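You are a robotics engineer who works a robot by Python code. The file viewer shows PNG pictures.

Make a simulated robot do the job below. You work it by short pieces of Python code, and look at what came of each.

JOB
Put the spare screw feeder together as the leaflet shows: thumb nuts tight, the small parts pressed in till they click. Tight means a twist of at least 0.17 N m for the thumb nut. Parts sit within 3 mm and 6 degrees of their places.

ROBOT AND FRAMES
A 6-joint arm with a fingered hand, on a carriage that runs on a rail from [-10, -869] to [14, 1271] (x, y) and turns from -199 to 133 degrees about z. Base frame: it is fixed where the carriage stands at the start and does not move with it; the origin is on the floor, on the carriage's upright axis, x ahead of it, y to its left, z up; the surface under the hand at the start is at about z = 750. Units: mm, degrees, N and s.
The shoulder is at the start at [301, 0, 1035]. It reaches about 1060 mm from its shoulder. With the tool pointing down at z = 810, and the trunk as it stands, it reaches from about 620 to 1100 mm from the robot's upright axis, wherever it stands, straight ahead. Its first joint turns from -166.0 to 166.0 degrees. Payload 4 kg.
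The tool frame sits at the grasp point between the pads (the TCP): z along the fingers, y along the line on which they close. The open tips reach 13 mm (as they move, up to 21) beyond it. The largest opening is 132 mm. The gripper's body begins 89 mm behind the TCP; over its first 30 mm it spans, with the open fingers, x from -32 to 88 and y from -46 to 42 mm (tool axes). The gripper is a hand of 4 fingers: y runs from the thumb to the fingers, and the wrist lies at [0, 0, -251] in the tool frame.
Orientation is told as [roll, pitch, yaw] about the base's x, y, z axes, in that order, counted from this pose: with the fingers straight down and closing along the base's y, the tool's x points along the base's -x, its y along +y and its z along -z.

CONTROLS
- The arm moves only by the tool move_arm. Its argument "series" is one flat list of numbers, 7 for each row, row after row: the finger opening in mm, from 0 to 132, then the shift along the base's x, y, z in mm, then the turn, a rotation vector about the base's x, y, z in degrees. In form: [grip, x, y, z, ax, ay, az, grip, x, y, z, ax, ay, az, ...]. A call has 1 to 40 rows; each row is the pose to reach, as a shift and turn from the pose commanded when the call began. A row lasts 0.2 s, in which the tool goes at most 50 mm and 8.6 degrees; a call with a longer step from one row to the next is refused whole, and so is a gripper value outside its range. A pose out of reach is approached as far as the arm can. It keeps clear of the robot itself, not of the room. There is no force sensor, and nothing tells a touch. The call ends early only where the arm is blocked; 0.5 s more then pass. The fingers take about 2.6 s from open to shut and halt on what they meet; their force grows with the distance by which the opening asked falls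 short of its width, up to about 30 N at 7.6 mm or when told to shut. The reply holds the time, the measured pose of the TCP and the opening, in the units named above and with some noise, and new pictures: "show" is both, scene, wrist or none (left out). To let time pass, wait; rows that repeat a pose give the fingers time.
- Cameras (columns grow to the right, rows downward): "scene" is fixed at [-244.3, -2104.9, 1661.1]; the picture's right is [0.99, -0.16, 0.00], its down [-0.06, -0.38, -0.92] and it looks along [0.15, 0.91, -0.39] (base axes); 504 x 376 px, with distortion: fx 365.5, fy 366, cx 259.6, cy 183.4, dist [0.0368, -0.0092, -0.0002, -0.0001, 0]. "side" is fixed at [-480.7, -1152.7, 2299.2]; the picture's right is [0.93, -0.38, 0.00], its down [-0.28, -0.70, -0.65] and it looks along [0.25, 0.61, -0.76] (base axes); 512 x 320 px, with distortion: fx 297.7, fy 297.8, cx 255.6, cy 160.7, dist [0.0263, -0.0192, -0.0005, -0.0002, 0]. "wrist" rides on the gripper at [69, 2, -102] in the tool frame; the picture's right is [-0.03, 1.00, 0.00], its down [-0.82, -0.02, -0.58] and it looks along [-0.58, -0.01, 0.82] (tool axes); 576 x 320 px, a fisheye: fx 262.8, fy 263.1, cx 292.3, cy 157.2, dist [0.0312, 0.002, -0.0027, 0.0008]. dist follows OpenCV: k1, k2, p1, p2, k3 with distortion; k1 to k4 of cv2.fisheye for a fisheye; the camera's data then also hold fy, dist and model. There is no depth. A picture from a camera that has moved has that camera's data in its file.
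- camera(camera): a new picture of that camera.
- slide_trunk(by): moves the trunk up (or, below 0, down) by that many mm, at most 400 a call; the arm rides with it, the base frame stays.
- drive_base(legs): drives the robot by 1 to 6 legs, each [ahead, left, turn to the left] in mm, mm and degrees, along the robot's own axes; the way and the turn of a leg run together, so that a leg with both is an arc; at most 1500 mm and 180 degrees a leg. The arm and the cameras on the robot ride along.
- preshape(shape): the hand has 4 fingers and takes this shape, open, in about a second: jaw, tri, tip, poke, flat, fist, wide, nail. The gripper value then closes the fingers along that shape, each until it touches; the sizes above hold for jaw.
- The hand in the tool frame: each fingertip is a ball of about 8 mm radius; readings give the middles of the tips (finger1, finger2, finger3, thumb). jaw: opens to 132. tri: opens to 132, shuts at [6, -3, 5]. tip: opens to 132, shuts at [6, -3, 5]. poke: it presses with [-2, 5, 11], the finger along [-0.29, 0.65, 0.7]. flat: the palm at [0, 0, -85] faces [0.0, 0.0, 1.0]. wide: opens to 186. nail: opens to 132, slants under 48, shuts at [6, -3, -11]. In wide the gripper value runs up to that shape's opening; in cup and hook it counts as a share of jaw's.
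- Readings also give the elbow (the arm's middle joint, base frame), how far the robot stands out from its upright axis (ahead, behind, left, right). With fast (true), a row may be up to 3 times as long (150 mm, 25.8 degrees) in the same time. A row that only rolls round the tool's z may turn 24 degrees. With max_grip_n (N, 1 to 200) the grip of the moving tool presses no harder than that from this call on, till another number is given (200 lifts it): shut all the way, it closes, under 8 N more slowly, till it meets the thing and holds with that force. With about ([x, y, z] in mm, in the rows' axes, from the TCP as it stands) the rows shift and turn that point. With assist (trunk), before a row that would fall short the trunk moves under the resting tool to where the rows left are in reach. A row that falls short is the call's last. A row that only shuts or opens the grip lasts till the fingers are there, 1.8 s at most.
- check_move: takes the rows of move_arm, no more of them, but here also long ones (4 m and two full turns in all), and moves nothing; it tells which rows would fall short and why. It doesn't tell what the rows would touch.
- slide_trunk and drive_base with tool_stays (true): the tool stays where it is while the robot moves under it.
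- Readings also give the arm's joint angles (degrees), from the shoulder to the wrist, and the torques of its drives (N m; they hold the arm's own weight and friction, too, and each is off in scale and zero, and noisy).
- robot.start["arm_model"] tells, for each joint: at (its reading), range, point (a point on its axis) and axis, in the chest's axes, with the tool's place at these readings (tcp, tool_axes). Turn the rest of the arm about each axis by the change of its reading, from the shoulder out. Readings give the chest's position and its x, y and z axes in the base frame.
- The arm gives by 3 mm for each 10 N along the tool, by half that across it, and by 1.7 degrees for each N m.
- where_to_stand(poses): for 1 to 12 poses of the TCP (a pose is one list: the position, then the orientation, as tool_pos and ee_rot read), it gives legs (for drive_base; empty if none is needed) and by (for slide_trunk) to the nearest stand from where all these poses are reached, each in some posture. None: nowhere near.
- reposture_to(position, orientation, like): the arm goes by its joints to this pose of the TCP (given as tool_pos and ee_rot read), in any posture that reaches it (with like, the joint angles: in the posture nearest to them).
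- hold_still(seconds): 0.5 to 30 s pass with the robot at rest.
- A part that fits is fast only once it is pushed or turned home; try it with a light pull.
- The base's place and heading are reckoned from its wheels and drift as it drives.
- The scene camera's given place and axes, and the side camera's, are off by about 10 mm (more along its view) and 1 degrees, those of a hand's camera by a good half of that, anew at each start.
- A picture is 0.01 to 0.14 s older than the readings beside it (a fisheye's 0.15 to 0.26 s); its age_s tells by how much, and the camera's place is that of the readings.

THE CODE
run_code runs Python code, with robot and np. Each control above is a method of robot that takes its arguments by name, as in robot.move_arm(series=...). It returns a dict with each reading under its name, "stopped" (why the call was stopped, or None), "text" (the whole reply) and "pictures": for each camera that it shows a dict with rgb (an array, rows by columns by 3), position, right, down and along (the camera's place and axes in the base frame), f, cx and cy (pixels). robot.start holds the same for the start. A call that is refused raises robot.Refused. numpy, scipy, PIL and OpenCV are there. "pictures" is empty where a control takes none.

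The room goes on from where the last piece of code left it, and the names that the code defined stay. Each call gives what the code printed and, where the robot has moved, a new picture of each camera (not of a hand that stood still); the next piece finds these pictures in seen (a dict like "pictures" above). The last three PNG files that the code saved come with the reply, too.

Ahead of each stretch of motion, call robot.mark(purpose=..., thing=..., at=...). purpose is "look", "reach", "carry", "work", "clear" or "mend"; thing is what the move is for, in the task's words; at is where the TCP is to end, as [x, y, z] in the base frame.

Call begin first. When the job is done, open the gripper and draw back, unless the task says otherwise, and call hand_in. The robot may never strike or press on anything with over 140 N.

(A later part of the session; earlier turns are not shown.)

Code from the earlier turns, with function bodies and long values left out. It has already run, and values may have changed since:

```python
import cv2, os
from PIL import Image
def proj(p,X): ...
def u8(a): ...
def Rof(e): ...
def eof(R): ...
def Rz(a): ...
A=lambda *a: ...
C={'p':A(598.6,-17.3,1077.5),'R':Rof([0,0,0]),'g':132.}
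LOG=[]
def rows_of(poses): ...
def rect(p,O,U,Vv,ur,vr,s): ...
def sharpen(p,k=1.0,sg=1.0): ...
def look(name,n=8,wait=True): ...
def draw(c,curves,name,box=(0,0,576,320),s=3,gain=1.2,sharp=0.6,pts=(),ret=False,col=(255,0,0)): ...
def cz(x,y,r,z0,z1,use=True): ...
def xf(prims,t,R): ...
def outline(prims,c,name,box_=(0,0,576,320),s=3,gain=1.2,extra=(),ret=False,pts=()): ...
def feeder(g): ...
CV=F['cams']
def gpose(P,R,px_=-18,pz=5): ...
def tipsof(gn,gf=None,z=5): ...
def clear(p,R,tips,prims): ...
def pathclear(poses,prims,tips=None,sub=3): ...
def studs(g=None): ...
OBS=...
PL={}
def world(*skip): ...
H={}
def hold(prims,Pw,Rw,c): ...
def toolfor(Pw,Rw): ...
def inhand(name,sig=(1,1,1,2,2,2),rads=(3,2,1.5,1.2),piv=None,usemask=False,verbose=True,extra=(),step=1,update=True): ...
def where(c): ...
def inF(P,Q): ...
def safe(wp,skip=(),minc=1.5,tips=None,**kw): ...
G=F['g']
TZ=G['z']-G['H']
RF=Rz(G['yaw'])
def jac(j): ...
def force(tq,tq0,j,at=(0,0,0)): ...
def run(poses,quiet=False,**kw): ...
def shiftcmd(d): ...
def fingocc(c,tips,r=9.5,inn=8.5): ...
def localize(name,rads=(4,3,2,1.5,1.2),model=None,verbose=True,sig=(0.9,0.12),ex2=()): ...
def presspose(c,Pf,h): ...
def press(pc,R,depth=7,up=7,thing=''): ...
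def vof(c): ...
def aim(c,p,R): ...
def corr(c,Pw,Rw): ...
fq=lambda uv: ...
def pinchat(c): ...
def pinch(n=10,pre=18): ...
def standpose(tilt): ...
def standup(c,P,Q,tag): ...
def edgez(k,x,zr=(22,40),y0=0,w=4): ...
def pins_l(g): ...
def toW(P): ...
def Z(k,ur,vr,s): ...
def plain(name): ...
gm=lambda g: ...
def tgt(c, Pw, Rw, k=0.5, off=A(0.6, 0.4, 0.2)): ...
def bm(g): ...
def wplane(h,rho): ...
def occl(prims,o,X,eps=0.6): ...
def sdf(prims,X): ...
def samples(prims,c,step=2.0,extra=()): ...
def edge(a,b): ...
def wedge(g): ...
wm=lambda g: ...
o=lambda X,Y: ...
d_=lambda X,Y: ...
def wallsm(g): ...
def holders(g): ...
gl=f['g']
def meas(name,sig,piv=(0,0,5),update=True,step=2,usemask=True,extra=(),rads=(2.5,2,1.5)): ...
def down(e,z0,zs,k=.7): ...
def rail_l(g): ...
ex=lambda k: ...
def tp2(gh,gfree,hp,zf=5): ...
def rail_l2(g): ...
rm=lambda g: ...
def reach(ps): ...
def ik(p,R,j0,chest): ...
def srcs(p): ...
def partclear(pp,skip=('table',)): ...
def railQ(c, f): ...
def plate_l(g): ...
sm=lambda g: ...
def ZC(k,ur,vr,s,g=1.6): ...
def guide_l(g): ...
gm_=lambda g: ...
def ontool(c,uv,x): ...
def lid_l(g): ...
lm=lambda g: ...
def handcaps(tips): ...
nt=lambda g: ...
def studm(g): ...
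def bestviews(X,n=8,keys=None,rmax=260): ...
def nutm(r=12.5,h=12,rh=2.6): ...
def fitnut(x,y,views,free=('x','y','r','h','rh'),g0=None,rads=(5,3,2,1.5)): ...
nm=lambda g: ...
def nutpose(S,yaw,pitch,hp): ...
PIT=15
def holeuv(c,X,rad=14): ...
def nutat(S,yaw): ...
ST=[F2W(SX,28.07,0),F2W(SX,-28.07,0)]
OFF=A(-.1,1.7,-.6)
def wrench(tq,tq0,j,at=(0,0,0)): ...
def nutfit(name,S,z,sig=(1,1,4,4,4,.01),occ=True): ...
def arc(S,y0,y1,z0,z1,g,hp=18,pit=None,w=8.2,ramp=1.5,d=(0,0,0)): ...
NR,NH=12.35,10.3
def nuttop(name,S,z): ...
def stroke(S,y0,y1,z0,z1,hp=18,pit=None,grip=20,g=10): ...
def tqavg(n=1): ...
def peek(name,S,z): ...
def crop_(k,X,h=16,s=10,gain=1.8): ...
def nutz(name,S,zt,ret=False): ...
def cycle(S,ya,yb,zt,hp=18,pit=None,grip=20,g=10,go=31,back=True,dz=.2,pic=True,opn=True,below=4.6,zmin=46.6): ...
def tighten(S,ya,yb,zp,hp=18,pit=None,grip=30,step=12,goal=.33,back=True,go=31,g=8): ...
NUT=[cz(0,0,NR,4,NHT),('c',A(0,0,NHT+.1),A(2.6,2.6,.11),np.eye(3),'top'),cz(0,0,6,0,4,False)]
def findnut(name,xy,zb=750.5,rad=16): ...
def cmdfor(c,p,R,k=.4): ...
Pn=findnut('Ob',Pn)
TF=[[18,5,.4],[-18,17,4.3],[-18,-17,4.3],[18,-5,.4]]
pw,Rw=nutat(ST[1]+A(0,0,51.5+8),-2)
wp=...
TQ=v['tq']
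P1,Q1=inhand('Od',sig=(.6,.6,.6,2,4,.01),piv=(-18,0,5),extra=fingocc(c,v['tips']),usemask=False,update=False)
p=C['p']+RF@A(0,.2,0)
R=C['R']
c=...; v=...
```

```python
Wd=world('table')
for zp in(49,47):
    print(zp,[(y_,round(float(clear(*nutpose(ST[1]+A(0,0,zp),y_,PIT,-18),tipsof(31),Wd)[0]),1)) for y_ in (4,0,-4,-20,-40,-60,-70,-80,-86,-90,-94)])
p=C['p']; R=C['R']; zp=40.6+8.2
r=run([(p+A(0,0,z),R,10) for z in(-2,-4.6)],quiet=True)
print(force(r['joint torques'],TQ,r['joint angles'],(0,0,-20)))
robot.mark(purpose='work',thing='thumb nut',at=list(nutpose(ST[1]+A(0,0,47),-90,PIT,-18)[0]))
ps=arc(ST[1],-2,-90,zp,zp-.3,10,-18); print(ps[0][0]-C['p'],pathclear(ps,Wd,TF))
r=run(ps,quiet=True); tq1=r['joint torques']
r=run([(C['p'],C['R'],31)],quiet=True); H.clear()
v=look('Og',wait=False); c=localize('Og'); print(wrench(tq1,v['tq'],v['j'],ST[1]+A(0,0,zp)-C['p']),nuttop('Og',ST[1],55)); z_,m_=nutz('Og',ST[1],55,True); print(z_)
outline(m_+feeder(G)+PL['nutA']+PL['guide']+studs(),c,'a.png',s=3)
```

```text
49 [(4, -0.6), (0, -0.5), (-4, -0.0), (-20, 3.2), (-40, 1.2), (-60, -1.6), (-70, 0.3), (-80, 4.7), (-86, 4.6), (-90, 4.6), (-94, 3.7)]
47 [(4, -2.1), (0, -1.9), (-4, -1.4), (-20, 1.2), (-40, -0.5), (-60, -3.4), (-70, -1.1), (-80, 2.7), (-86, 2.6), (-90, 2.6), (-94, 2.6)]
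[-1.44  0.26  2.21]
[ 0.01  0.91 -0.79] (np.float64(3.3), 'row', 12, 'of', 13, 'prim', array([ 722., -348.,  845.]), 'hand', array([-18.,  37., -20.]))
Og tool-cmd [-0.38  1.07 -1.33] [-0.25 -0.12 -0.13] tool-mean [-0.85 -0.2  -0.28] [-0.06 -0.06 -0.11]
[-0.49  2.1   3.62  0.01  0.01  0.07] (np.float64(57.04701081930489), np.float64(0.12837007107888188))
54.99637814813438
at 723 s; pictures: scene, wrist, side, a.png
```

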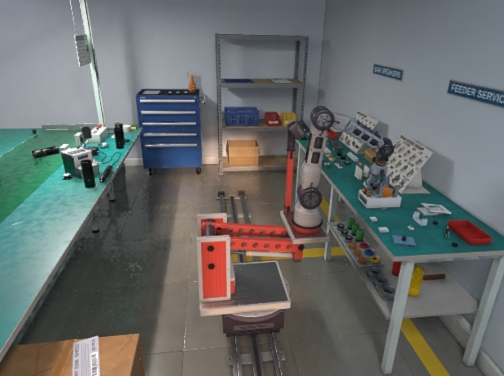

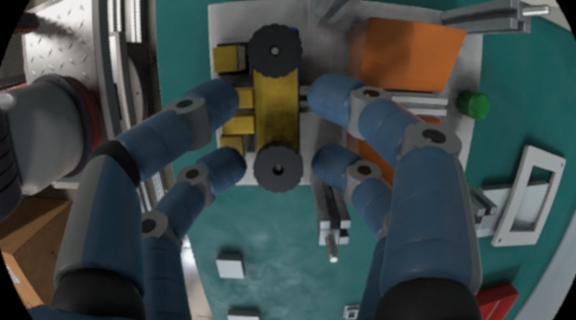

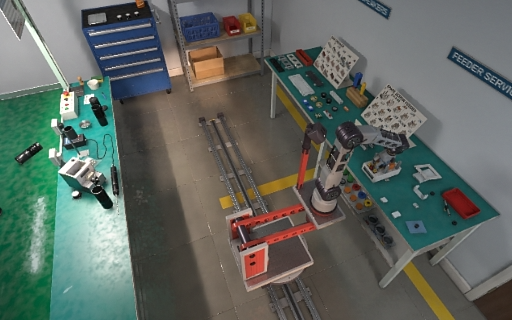

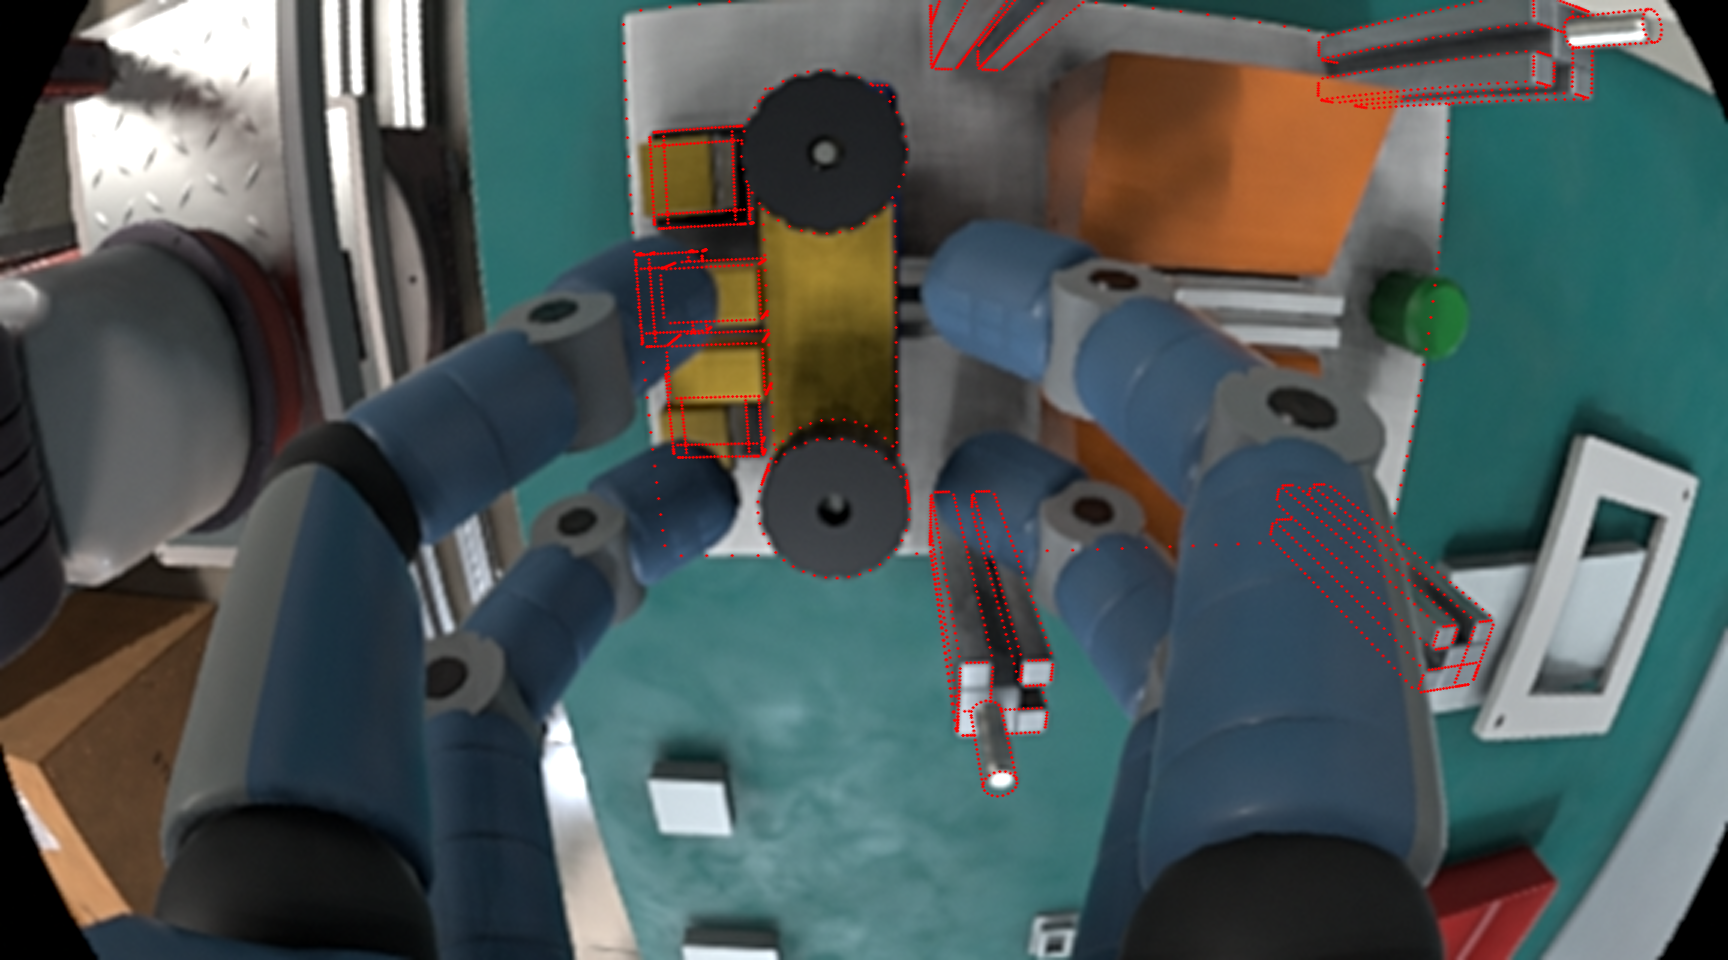

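```python
ys=(2,-2,-6,-10,-20,-40,-50,-60,-70,-80,-86,-90,-94)
for pit in(15,19,22,25):
  for zp in(50.5,48.5):
    print(pit,zp,'open',[round(float(clear(*nutpose(ST[1]+A(0,0,zp),y_,pit,-18),tipsof(30),Wd)[0]),1) for y_ in ys])
    print(pit,zp,'held',[round(float(clear(*nutpose(ST[1]+A(0,0,zp),y_,pit,-18),TF,Wd)[0]),1) for y_ in ys])
print(ys)
```

```text
15 50.5 open [0.8, 1.1, 1.7, 2.6, 4.7, 2.7, 0.3, -0.1, 1.4, 5.7, 6.1, 6.1, 3.8]
15 50.5 held [3.0, 4.7, 5.2, 5.4, 5.4, 5.4, 5.4, 5.7, 6.1, 6.4, 6.5, 5.2, 2.6]
15 48.5 open [-0.7, -0.4, 0.3, 1.3, 2.7, 1.0, -1.5, -2.0, -0.2, 4.1, 4.1, 4.1, 3.4]
15 48.5 held [2.5, 3.4, 3.4, 3.4, 3.4, 3.4, 3.4, 3.8, 4.2, 4.5, 4.6, 4.7, 2.2]
19 50.5 open [0.7, 1.0, 1.7, 2.8, 4.7, 4.9, 2.7, 2.4, 3.8, 7.6, 7.8, 5.1, 2.4]
19 50.5 held [1.3, 3.9, 5.3, 5.4, 5.4, 5.4, 5.4, 5.7, 6.1, 6.4, 6.1, 3.5, 1.0]
19 48.5 open [-0.9, -0.5, 0.3, 1.5, 2.7, 3.1, 0.8, 0.5, 2.1, 6.4, 6.5, 4.7, 1.9]
19 48.5 held [0.9, 3.4, 3.4, 3.4, 3.4, 3.4, 3.4, 3.8, 4.2, 4.5, 4.6, 3.2, 0.6]
22 50.5 open [0.5, 0.9, 1.7, 2.9, 4.7, 5.2, 4.5, 4.3, 5.6, 9.0, 6.7, 4.0, 1.3]
22 50.5 held [0.1, 2.6, 5.2, 5.4, 5.4, 5.4, 5.4, 5.7, 6.1, 6.4, 4.9, 2.3, -0.3]
22 48.5 open [-1.0, -0.5, 0.4, 1.6, 2.7, 3.3, 2.6, 2.4, 3.9, 7.5, 6.4, 3.6, 0.9]
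22 48.5 held [-0.4, 2.1, 3.4, 3.4, 3.4, 3.4, 3.4, 3.8, 4.2, 4.5, 4.4, 1.8, -0.7]
25 50.5 open [0.4, 0.9, 1.7, 2.9, 4.7, 5.2, 6.2, 6.2, 7.5, 9.0, 5.6, 2.9, 0.2]
25 50.5 held [-1.2, 1.4, 4.1, 5.4, 5.4, 5.4, 5.4, 5.7, 6.1, 6.4, 3.8, 1.1, -1.5]
25 48.5 open [-1.1, -0.5, 0.4, 1.8, 2.7, 3.3, 4.4, 4.2, 5.8, 7.5, 5.3, 2.6, -0.1]
25 48.5 held [-1.7, 0.8, 3.4, 3.4, 3.4, 3.4, 3.4, 3.8, 4.2, 4.5, 3.1, 0.5, -2.1]
(2, -2, -6, -10, -20, -40, -50, -60, -70, -80, -86, -90, -94)
at 723 s; pictures: none, as the robot has not moved
```

```python
def arc(S,y0,y1,z0,z1,g,hp=18,pit=None,w=8.2,ramp=1.5,d=(0,0,0)):
    pit=PIT if pit is None else pit; pit0=abs(eof(C['R'])[1]); 
    if abs(pit0-pit)<1: pit0=pit
    tot=np.hypot(y1-y0,2*(pit-pit0))/w; n=int(np.ceil(tot+ramp)); tt=np.linspace(0,n,n*20+1); vel=np.minimum(1,np.minimum(tt,n-tt)/ramp)
    s=np.concatenate([[0],np.cumsum((vel[1:]+vel[:-1])/2)]); s=(s/s[-1])[20::20]; out=[]
    for t in s:
        R=Rof([0,-(pit0+(pit-pit0)*min(1,t*3))*np.sign(hp),y0+(y1-y0)*t]); out.append((gpose(S+A(0,0,z0+(z1-z0)*t),R,hp,4.5)-OFF+A(d),R,g))
    return out
print(robot.check_move(series=rows_of(arc(ST[1],-90,-5,48.5,51,30,-18,22)))['text'])
zt=55.0
for i in range(8):
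    n,zc,w_=cycle(ST[1],-5,-89,zt,hp=-18,pit=22,go=30,below=3.8,zmin=48.5,pic=(i%2==1)); zt=zt-.187
    if w_[5]>.14: break
Image.fromarray(np.hstack([draw(CV[k],[],'',(228,110,328,220),6,2.5,ret=True) for k in ('Og',n)])).save('a.png')
```

```text
every row is in reach
fingertips at the last pose, as now bent (base frame): [[659.0, -299.0, 874.0], [692.0, -301.0, 860.0], [688.0, -349.0, 860.0], [655.0, -345.0, 874.0]]
K17 t 735 top 54.80 F [-1.3  2.5  0.2] Mz 0.015 j7 -0.05 -0.03 lag -0.36 -0.26 tipx [18.4, -17.8, -18.2, 17.5]
K18 t 747 top 53.88 F [-1.7 -0.   0. ] Mz 0.023 j7 -0.02 0.01 lag -0.40 -0.30 tipx [18.2, -17.8, -18.3, 17.6]
K19 t 758 top 54.43 F [-1.   2.6 -0.2] Mz 0.039 j7 0.03 0.02 lag -0.42 -0.36 tipx [17.7, -17.6, -18.6, 17.9]
K20 t 770 top 53.70 F [ 1.2  0.9 -0.1] Mz -0.042 j7 0.0 0.01 lag -0.14 -0.04 tipx [17.7, -17.9, -17.9, 17.9]
K21 t 782 top 54.05 F [ 2.4  1.4 -0.8] Mz -0.064 j7 0.04 0.05 lag -0.26 -0.16 tipx [17.7, -17.7, -17.5, 17.8]
K22 t 794 top 53.56 F [ 0.8  1.5 -0.7] Mz -0.051 j7 -0.03 0.02 lag -0.10 -0.20 tipx [17.9, -18.8, -17.7, 18.1]
K23 t 806 top 53.68 F [ 2.7  2.4 -1.5] Mz 0.057 j7 0.09 -0.01 lag -0.38 -0.28 tipx [18.3, -17.9, -17.3, 18.2]
K24 t 817 top 52.87 F [-0.7  0.8 -1.1] Mz -0.062 j7 -0.04 0.03 lag -0.34 -0.28 tipx [18.0, -18.5, -17.7, 18.0]
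at 817 s; pictures: scene, wrist, side, a.png
```

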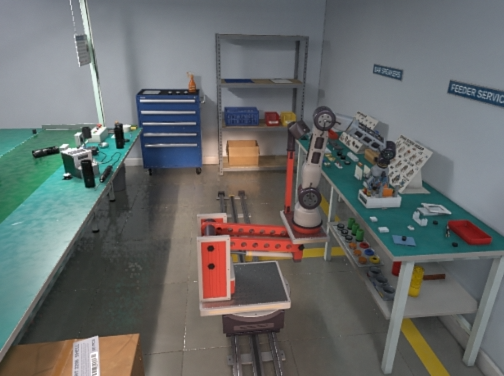

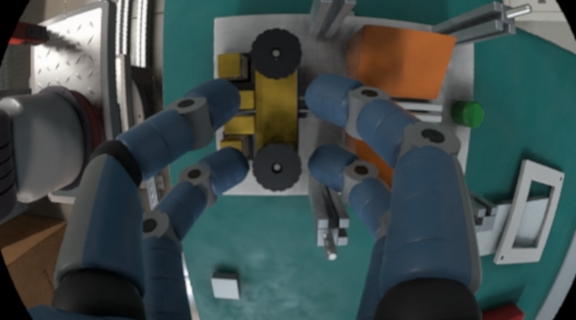

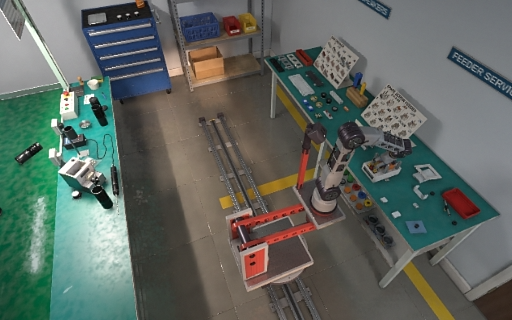

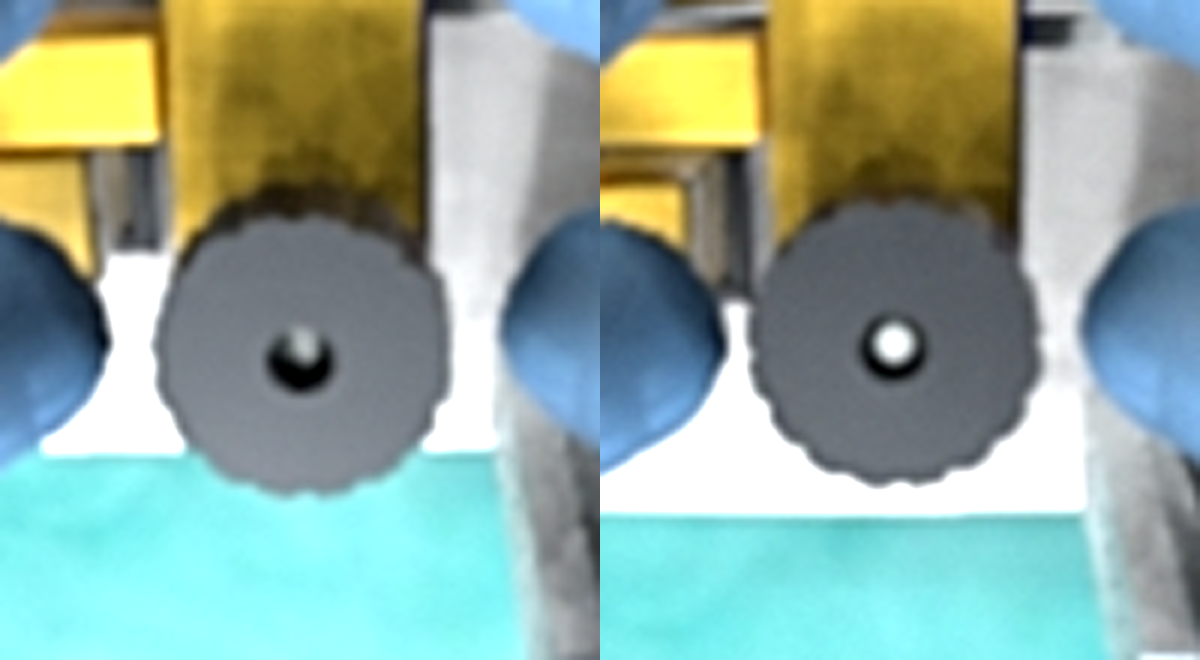

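```python
zt=53.3
for i in range(12):
    n,zc,w_=cycle(ST[1],-8,-89,zt,hp=-18,pit=22,go=30,below=3.8,zmin=48.6,pic=(i%3==2)); zt=max(zt-.18,51.5)
    if LOG[-2][2]['joint torques'][6]>.14 or w_[5]>.15: break
v=look('Oh',wait=False); c=localize('Oh'); print(nutz('Oh',ST[1],52))
Image.fromarray(np.hstack([draw(CV[k],[],'',(228,110,328,220),6,2.5,ret=True) for k in ('K24','Oh')])).save('a.png')
```

```text
K25 t 829 top 53.10 F [ 1.4  2.1 -0.1] Mz 0.007 j7 0.06 0.02 lag -0.34 -0.34 tipx [17.9, -18.7, -17.9, 18.3]
K26 t 841 top 52.92 F [-0.3  1.2  0.7] Mz 0.000 j7 0.01 0.01 lag -0.57 -0.37 tipx [18.4, -18.0, -18.2, 17.8]
K27 t 853 top 52.29 F [-0.2  1.2 -0.5] Mz 0.011 j7 0.04 0.05 lag -0.18 -0.18 tipx [18.0, -17.6, -17.8, 17.9]
K28 t 864 top 52.56 F [-2.2  0.2  0.3] Mz -0.087 j7 -0.06 0.05 lag -0.06 -0.50 tipx [17.9, -18.2, -17.2, 18.3]
K29 t 876 top 52.38 F [ 2.6 -2.7 -1.1] Mz -0.111 j7 -0.05 0.01 lag -0.17 -0.17 tipx [18.5, -17.8, -18.1, 18.0]
K30 t 884 top 52.01 F [-1.1  0.8  0.5] Mz -0.000 j7 -0.01 0.01 lag -0.70 -0.34 tipx [18.3, -17.9, -17.6, 18.6]
K31 t 896 top 52.02 F [-1.1  1.2  0.1] Mz 0.009 j7 -0.03 0.0 lag -0.16 -0.24 tipx [18.3, -17.8, -18.1, 17.9]
K32 t 907 top 51.84 F [ 1.2 -0.6 -0.4] Mz -0.027 j7 0.0 0.0 lag -0.20 -0.10 tipx [17.6, -17.5, -17.6, 18.1]
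K33 t 919 top 51.23 F [-1.1  1.5 -0.1] Mz 0.018 j7 0.0 0.02 lag -0.29 -0.33 tipx [18.1, -18.3, -17.9, 17.7]
K34 t 930 top 51.48 F [-3.8 -7.2  0.6] Mz 0.052 j7 -0.05 -0.03 lag -0.26 -0.30 tipx [17.9, -17.6, -17.7, 18.1]
K35 t 942 top 51.30 F [ 0.2 -9.7 -0.4] Mz 0.255 j7 0.23 -0.03 lag -0.24 -0.34 tipx [17.7, -18.8, -18.1, 17.8]
Oh tool-cmd [-1.17  1.79 -1.51] [ 0.05 -0.14 -0.37] tool-mean [-0.23  0.75 -0.68] [-0.05 -0.07 -0.11]
51.47333383082921
at 942 s; pictures: scene, wrist, side, a.png
```

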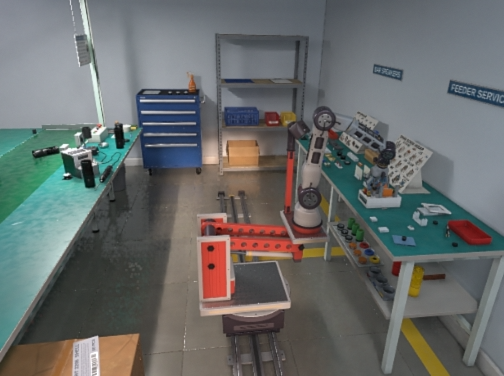

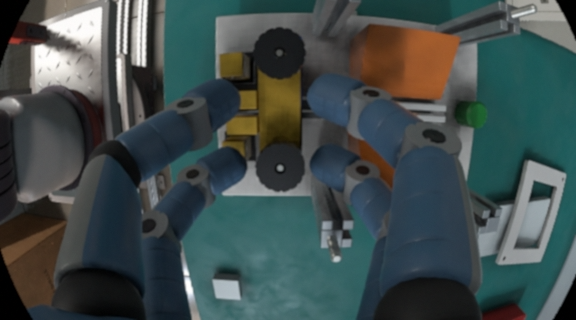

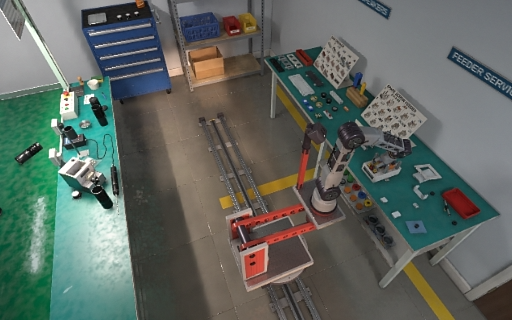

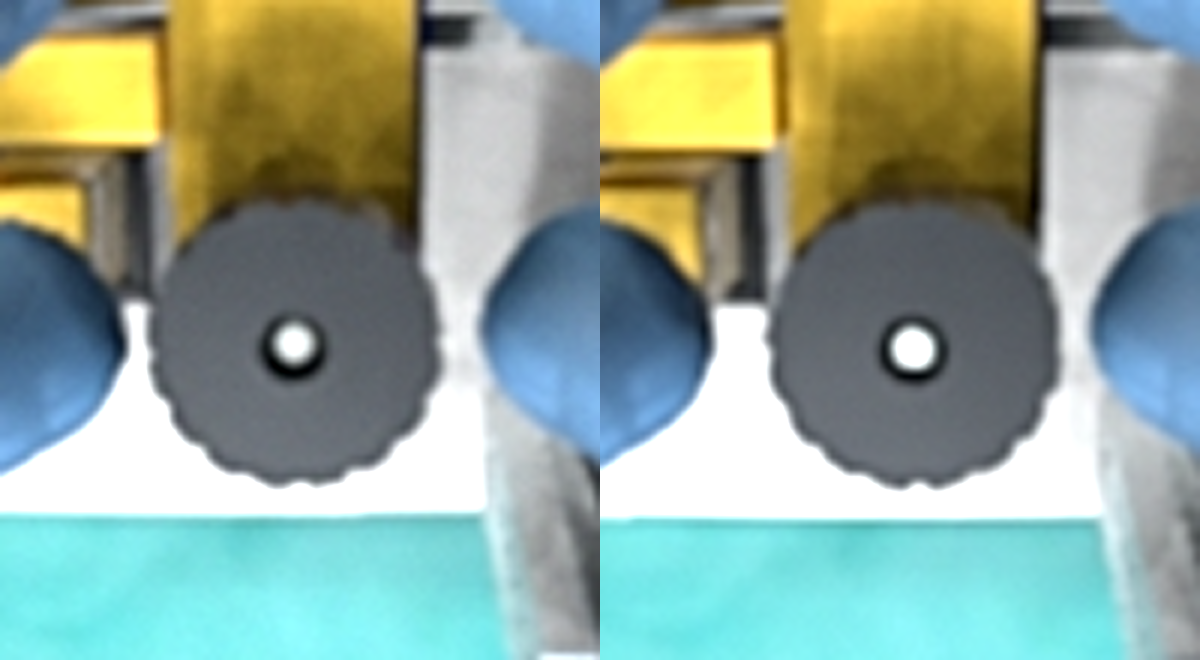

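```python
y,hist=tighten(ST[1],-35,-85,48.0,hp=-18,pit=22,go=30,goal=.30,step=10)
v=look('Oi',wait=False); c=localize('Oi'); draw(c,[],'a.png',(180,60,400,230),6,1.8)
```

```text
-45 j7 0.15 lag-torque 0.50 F [ 0.7 -3.7  1.1] Mz 0.24 [[18.1, 3.4], [-18.5, 16.7], [-17.8, -15.8], [17.2, -6.2]]
-55 j7 0.15 lag-torque 0.48 F [ 3.1 -9.5  0.7] Mz 0.19 [[18.1, 3.4], [-18.5, 16.7], [-17.8, -15.8], [17.2, -6.2]]
-65 j7 0.00 lag-torque 0.21 F [-0.9 -5.5  1.4] Mz 0.08 [[18.1, 3.4], [-18.5, 16.7], [-17.8, -15.8], [17.2, -6.2]]
-75 j7 0.22 lag-torque 0.66 F [-2.6 -3.7  3. ] Mz 0.32 [[18.1, 3.4], [-18.8, 18.4], [-17.8, -15.8], [17.2, -6.2]]
-85 j7 0.16 lag-torque 0.51 F [-4.6 -1.2  3.1] Mz 0.28 [[18.1, 3.4], [-17.3, 18.2], [-17.8, -15.8], [17.2, -6.2]]
Oi tool-cmd [-1.19  2.07 -1.13] [-0.22 -0.2   0.19] tool-mean [-0.76 -0.07 -0.48] [-0.06 -0.05 -0.01]
at 955 s; pictures: scene, wrist, side, a.png
```

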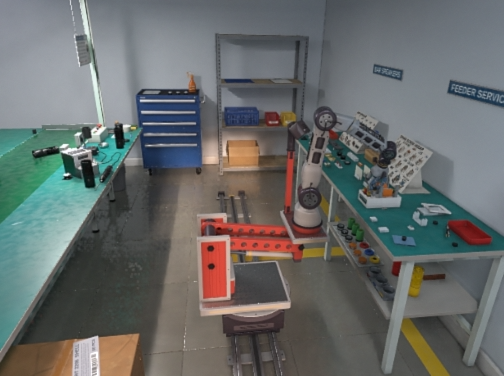

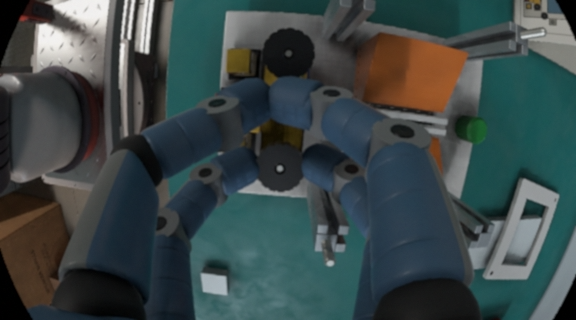

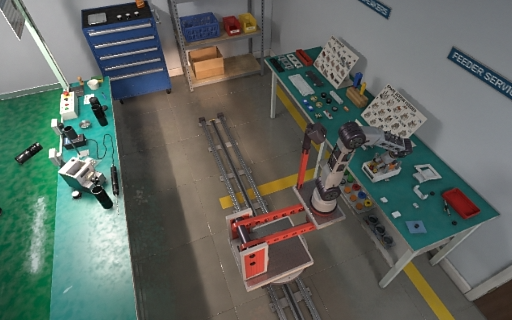

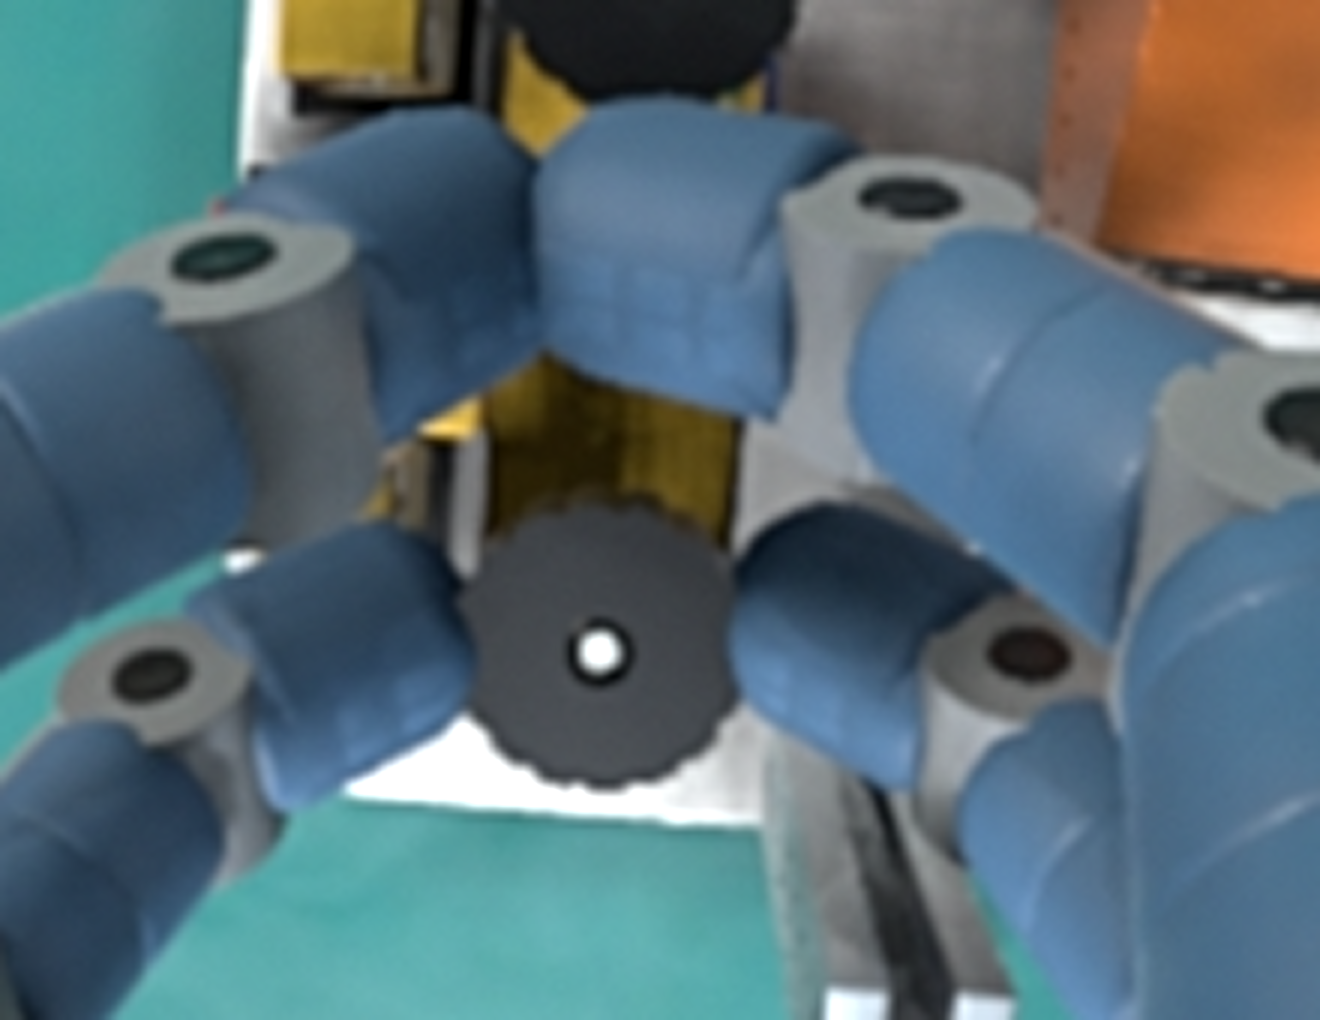

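```python
def knurl(name,S,zt,ret=False):
    c=CV[name]; th=np.radians(np.arange(0,360,1.)); rr=np.arange(10.5,14.01,.1)
    X=S[None,None]+np.stack([np.cos(th)[:,None]*rr,np.sin(th)[:,None]*rr,np.full((360,len(rr)),zt)],-1)
    m=proj(c,X).astype(np.float32); im=cv2.remap(np.asarray(c['rgb'],np.float32),m[...,0],m[...,1],cv2.INTER_CUBIC)
    return im
ims=[u8(cv2.resize(knurl(k,ST[1],51.5).transpose(1,0,2),None,fx=5,fy=4,interpolation=cv2.INTER_CUBIC)*1.5) for k in('K30','K33','Oh','Oi')]
Image.fromarray(np.vstack(ims)).save('a.png')
rs=[robot.hold_still(seconds=.5) for _ in range(3)]; print([r_['joint torques'] for r_ in rs],[r_['ee_rot'] for r_ in rs])
tqh=np.mean([r_['joint torques'] for r_ in rs],0)
```

```text
[[1.13, -10.61, 0.17, -5.87, 0.71, -0.44, 0.24], [0.74, -10.44, 0.23, -5.85, 0.5, -0.48, 0.22], [1.03, -10.63, 0.35, -5.73, 0.58, -0.52, 0.21]] [[0.1, 21.8, -84.9], [0.1, 21.8, -84.9], [0.1, 21.8, -84.9]]
at 956 s; pictures: scene, wrist, side, a.png
```

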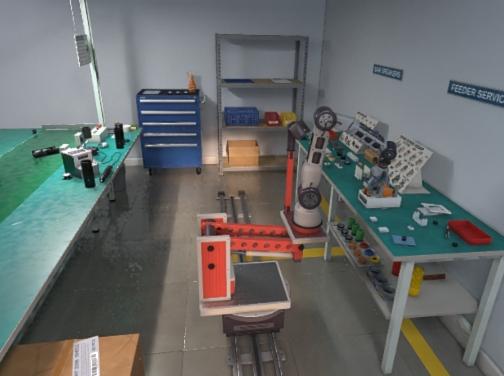

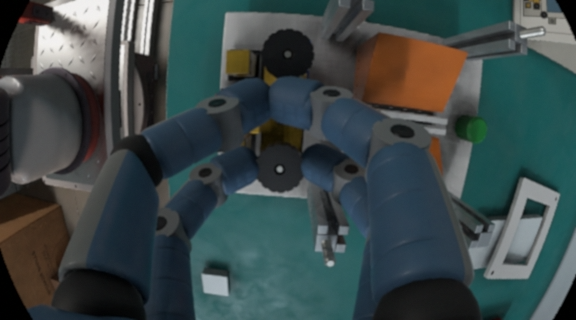

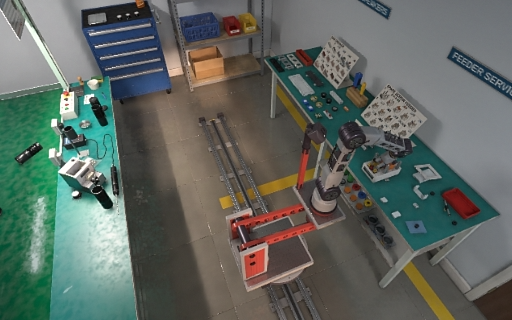

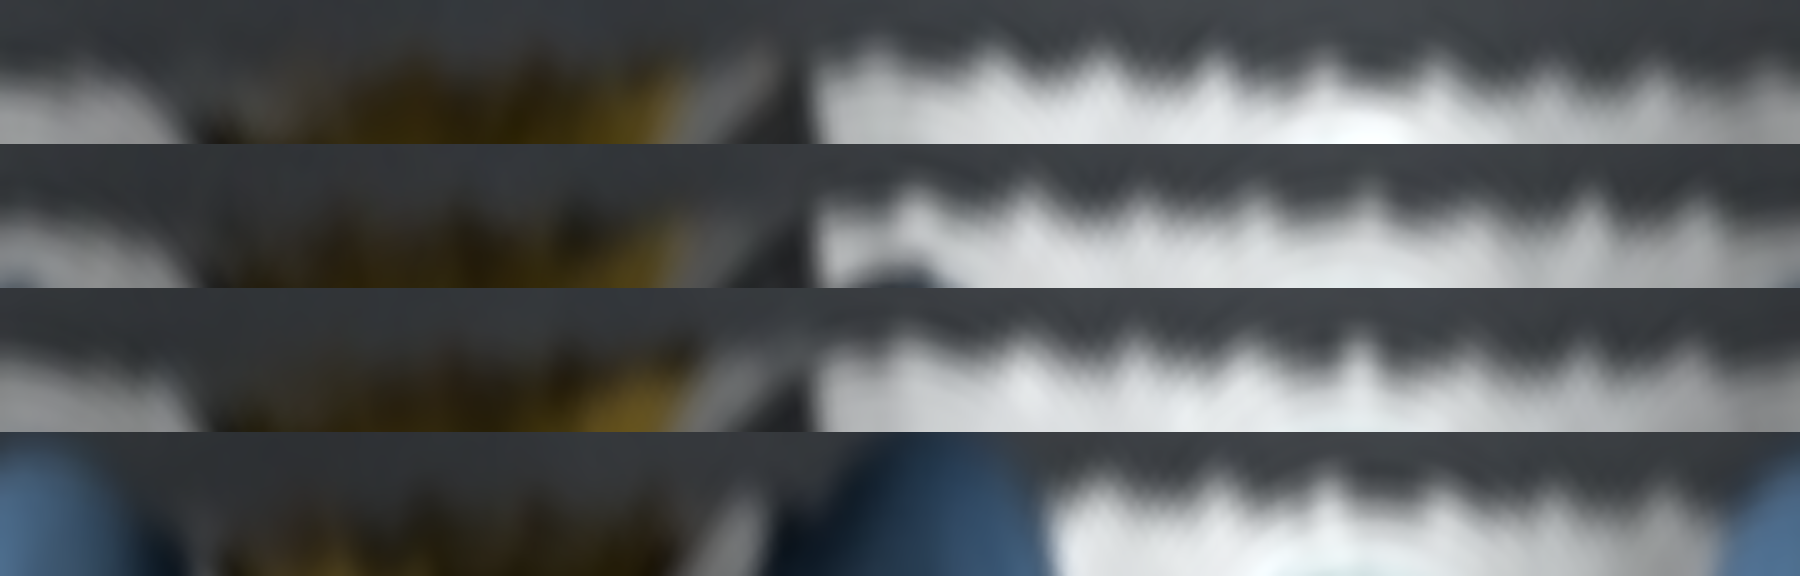

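```python
robot.mark(purpose='clear',thing='thumb nut',at=list(C['p']+A(0,0,45)))
r=run([(C['p'],C['R'],30)],quiet=True); print(r['joint torques'], wrench(tqh,r['joint torques'],r['joint angles'],ST[1]+A(0,0,48)-C['p']))
PL['nutB']=[cz(ST[1][0],ST[1][1],NR,G['z']+41.2,G['z']+51.5),cz(ST[1][0],ST[1][1],6,G['z']+37.2,G['z']+41.2,False)]
print(G); print(gl); print(OBS['holders'][:3],OBS['leaf'])
v=look('Oj',wait=False); c=localize('Oj')
outline(wallsm(gl),CV['Od'],'a.png',(440,130,576,270),8,1.5)
```

```text
[0.04, -11.22, 0.19, -5.04, 0.4, 0.3, 0.02] [-2.59  0.7   0.84 -0.02  0.    0.27]
{'x': np.float64(644.3464158695284), 'y': np.float64(-296.17559351963814), 'z': np.float64(810.0864544138506), 'yaw': np.float64(-0.8243621570043447), 'L': np.float64(196.00763579865006), 'W': np.float64(63.952882762161074), 'H': np.float64(59.9904567465503), 'sx': np.float64(16.92219538613351), 'sy': np.float64(25.794593975449413), 'so': np.float64(10.300282583234754), 'sh': np.float64(5.417531310086202), 'si': 7.3, 'rx': np.float64(9.261544857816567), 'rox': np.float64(7.377294518316388), 'roy': np.float64(10.117943519146214), 'ox': np.float64(46.08281263324487), 'oy': np.float64(28.049354278003925), 'orad': np.float64(6.889221501115926), 'oh': np.float64(30.147710989808896), 'st': 51.0, 'sr': 2.0, 'px0': np.float64(65.64473521413663), 'px1': np.float64(170.76536564360325), 'py': np.float64(62.55260476575324), 'pw': np.float64(14.81924269535228), 'pd': 15.0, 'ph': 70.118, 'ps': 9.0, 'pg': 4.0, 'psd': 5.0, 'pl': np.float64(5.172702206040232), 'pc': np.float64(9.836754467246772), 'sw': np.float64(3.010647059950849), 'ew': 20.0, 'eh': 3.0, 'y1x': np.float64(746.0184768222385), 'y1y': np.float64(-141.0247125555675), 'y1a': np.float64(9.568925933764213), 'y2x': np.float64(895.1130105658842),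 'y2y': -277.4, 'y2a': -5.5, 'yw': np.float64(7.20462120614954), 'yh': np.float64(25.087149843988037), 'r1': np.float64(43.292787936839154), 'r2': np.float64(123.57180204123473), 'gx': 184.2, 'w1': np.float64(102.35522530351176), 'w2': np.float64(134.5176720754609), 'wy': np.float64(26.99437255899388), 'pr': np.float64(2.4281815325108713), 'gr': np.float64(2.0418217405757524), 'gh': np.float64(11.916396481735893)}
{'wd': np.float64(82.80054675769232), 'wc': np.float64(106.05123426695349), 't': np.float64(2.570306482409486), 'z0': 3.5, 'z1': np.float64(74.06769541635495), 'ax': np.float64(777.2381435202499), 'ay': np.float64(-62.34690178104745), 'aa': np.float64(0.16099738804293523), 'bx': np.float64(836.5459592383767), 'by': np.float64(-63.362527263020105), 'ba': np.float64(0.5777227782272691), 'cx': np.float64(777.6709067704644), 'cy': np.float64(87.58639683444491), 'ca': np.float64(-0.11893802472252998), 'dx': np.float64(837.9541612606756), 'dy': np.float64(87.05949611589641), 'da': np.float64(-0.3989178503262238)}
[('b', array([777.24, -62.35, 751.85]), array([15.  , 40.5 ,  1.75]), array([[ 1., -0.,  0.],
       [ 0.,  1.,  0.],
       [ 0.,  0.,  1.]]), False), ('b', array([772.59, -62.36, 762.85]), array([ 2.05, 40.5 ,  9.25]), array([[ 1., -0.,  0.],
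       [ 0.,  1.,  0.],
       [ 0.,  0.,  1.]]), False), ('b', array([781.89, -62.33, 762.85]), array([ 2.05, 40.5 ,  9.25]), array([[ 1., -0.,  0.],
       [ 0.,  1.,  0.],
       [ 0.,  0.,  1.]]), False)] [('b', array([1040.31,    8.74,  882.42]), array([220., 170.,  10.]), array([[-0.06,  0.54, -0.84],
       [-1.  , -0.02,  0.06],
       [ 0.02,  0.84,  0.54]]), True)]
Oj tool-cmd [-0.07  1.89 -1.19] [-0.18 -0.23 -0.4 ] tool-mean [-0.21  0.12 -0.57] [-0.05 -0.1  -0.12]
at 957 s; pictures: scene, wrist, side, a.png
```

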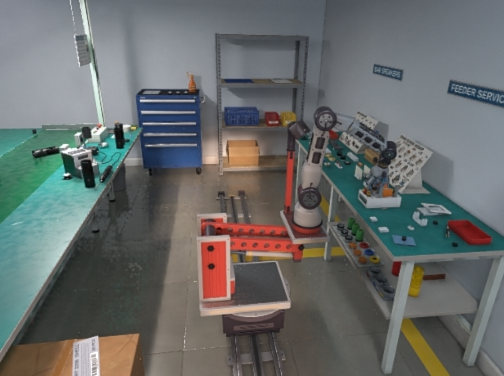

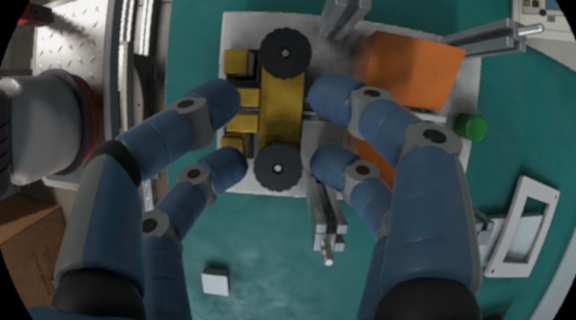

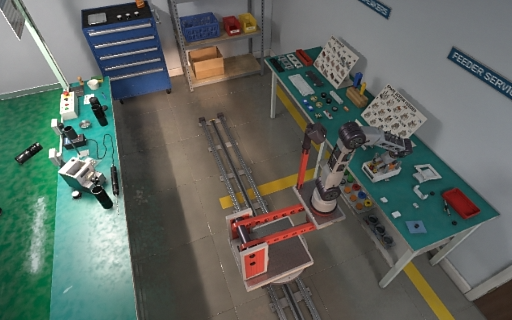

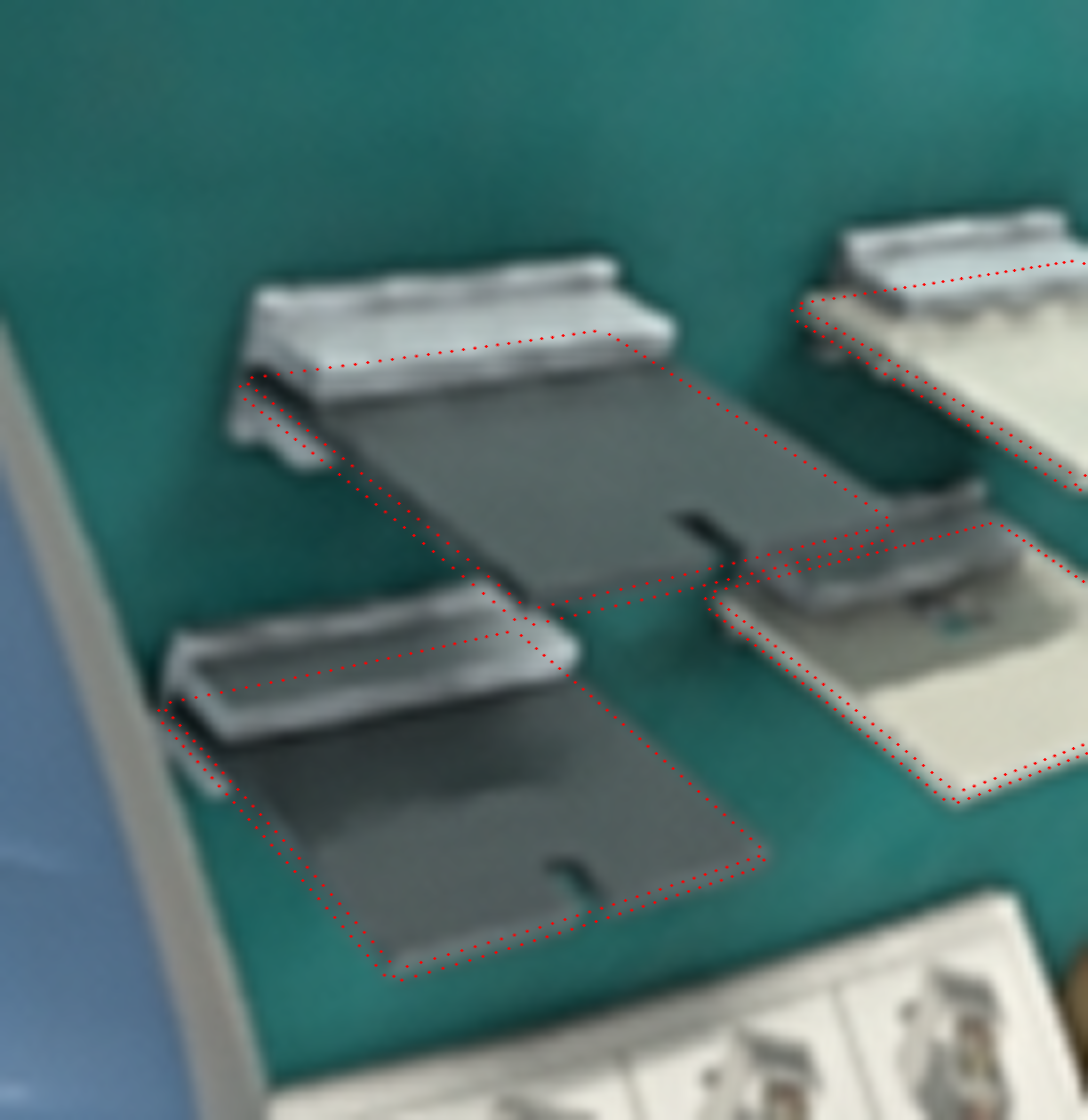

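```python
ims=[]
for k in('Od','Of'):
    row=[]
    for w_ in 'abcd':
        im=u8(rect(sharpen(CV[k],.6),A(gl[w_+'x']-1.4,gl[w_+'y'],TZ),A(0,-1,0),A(0,0,1),(-58,58),(-5,85),4)*1.6).copy(); cv2.line(im,(232,0),(232,25),(255,0,0),1); row.append(im)
    ims.append(np.hstack(row))
Image.fromarray(np.vstack(ims)).save('a.png')
Image.fromarray(np.hstack([Z('L3',(178,260),(105,190),8),Z('L3',(-5,85),(5,90),8)])).save('b.png')
```

```text
at 957 s; pictures: a.png, b.png
```

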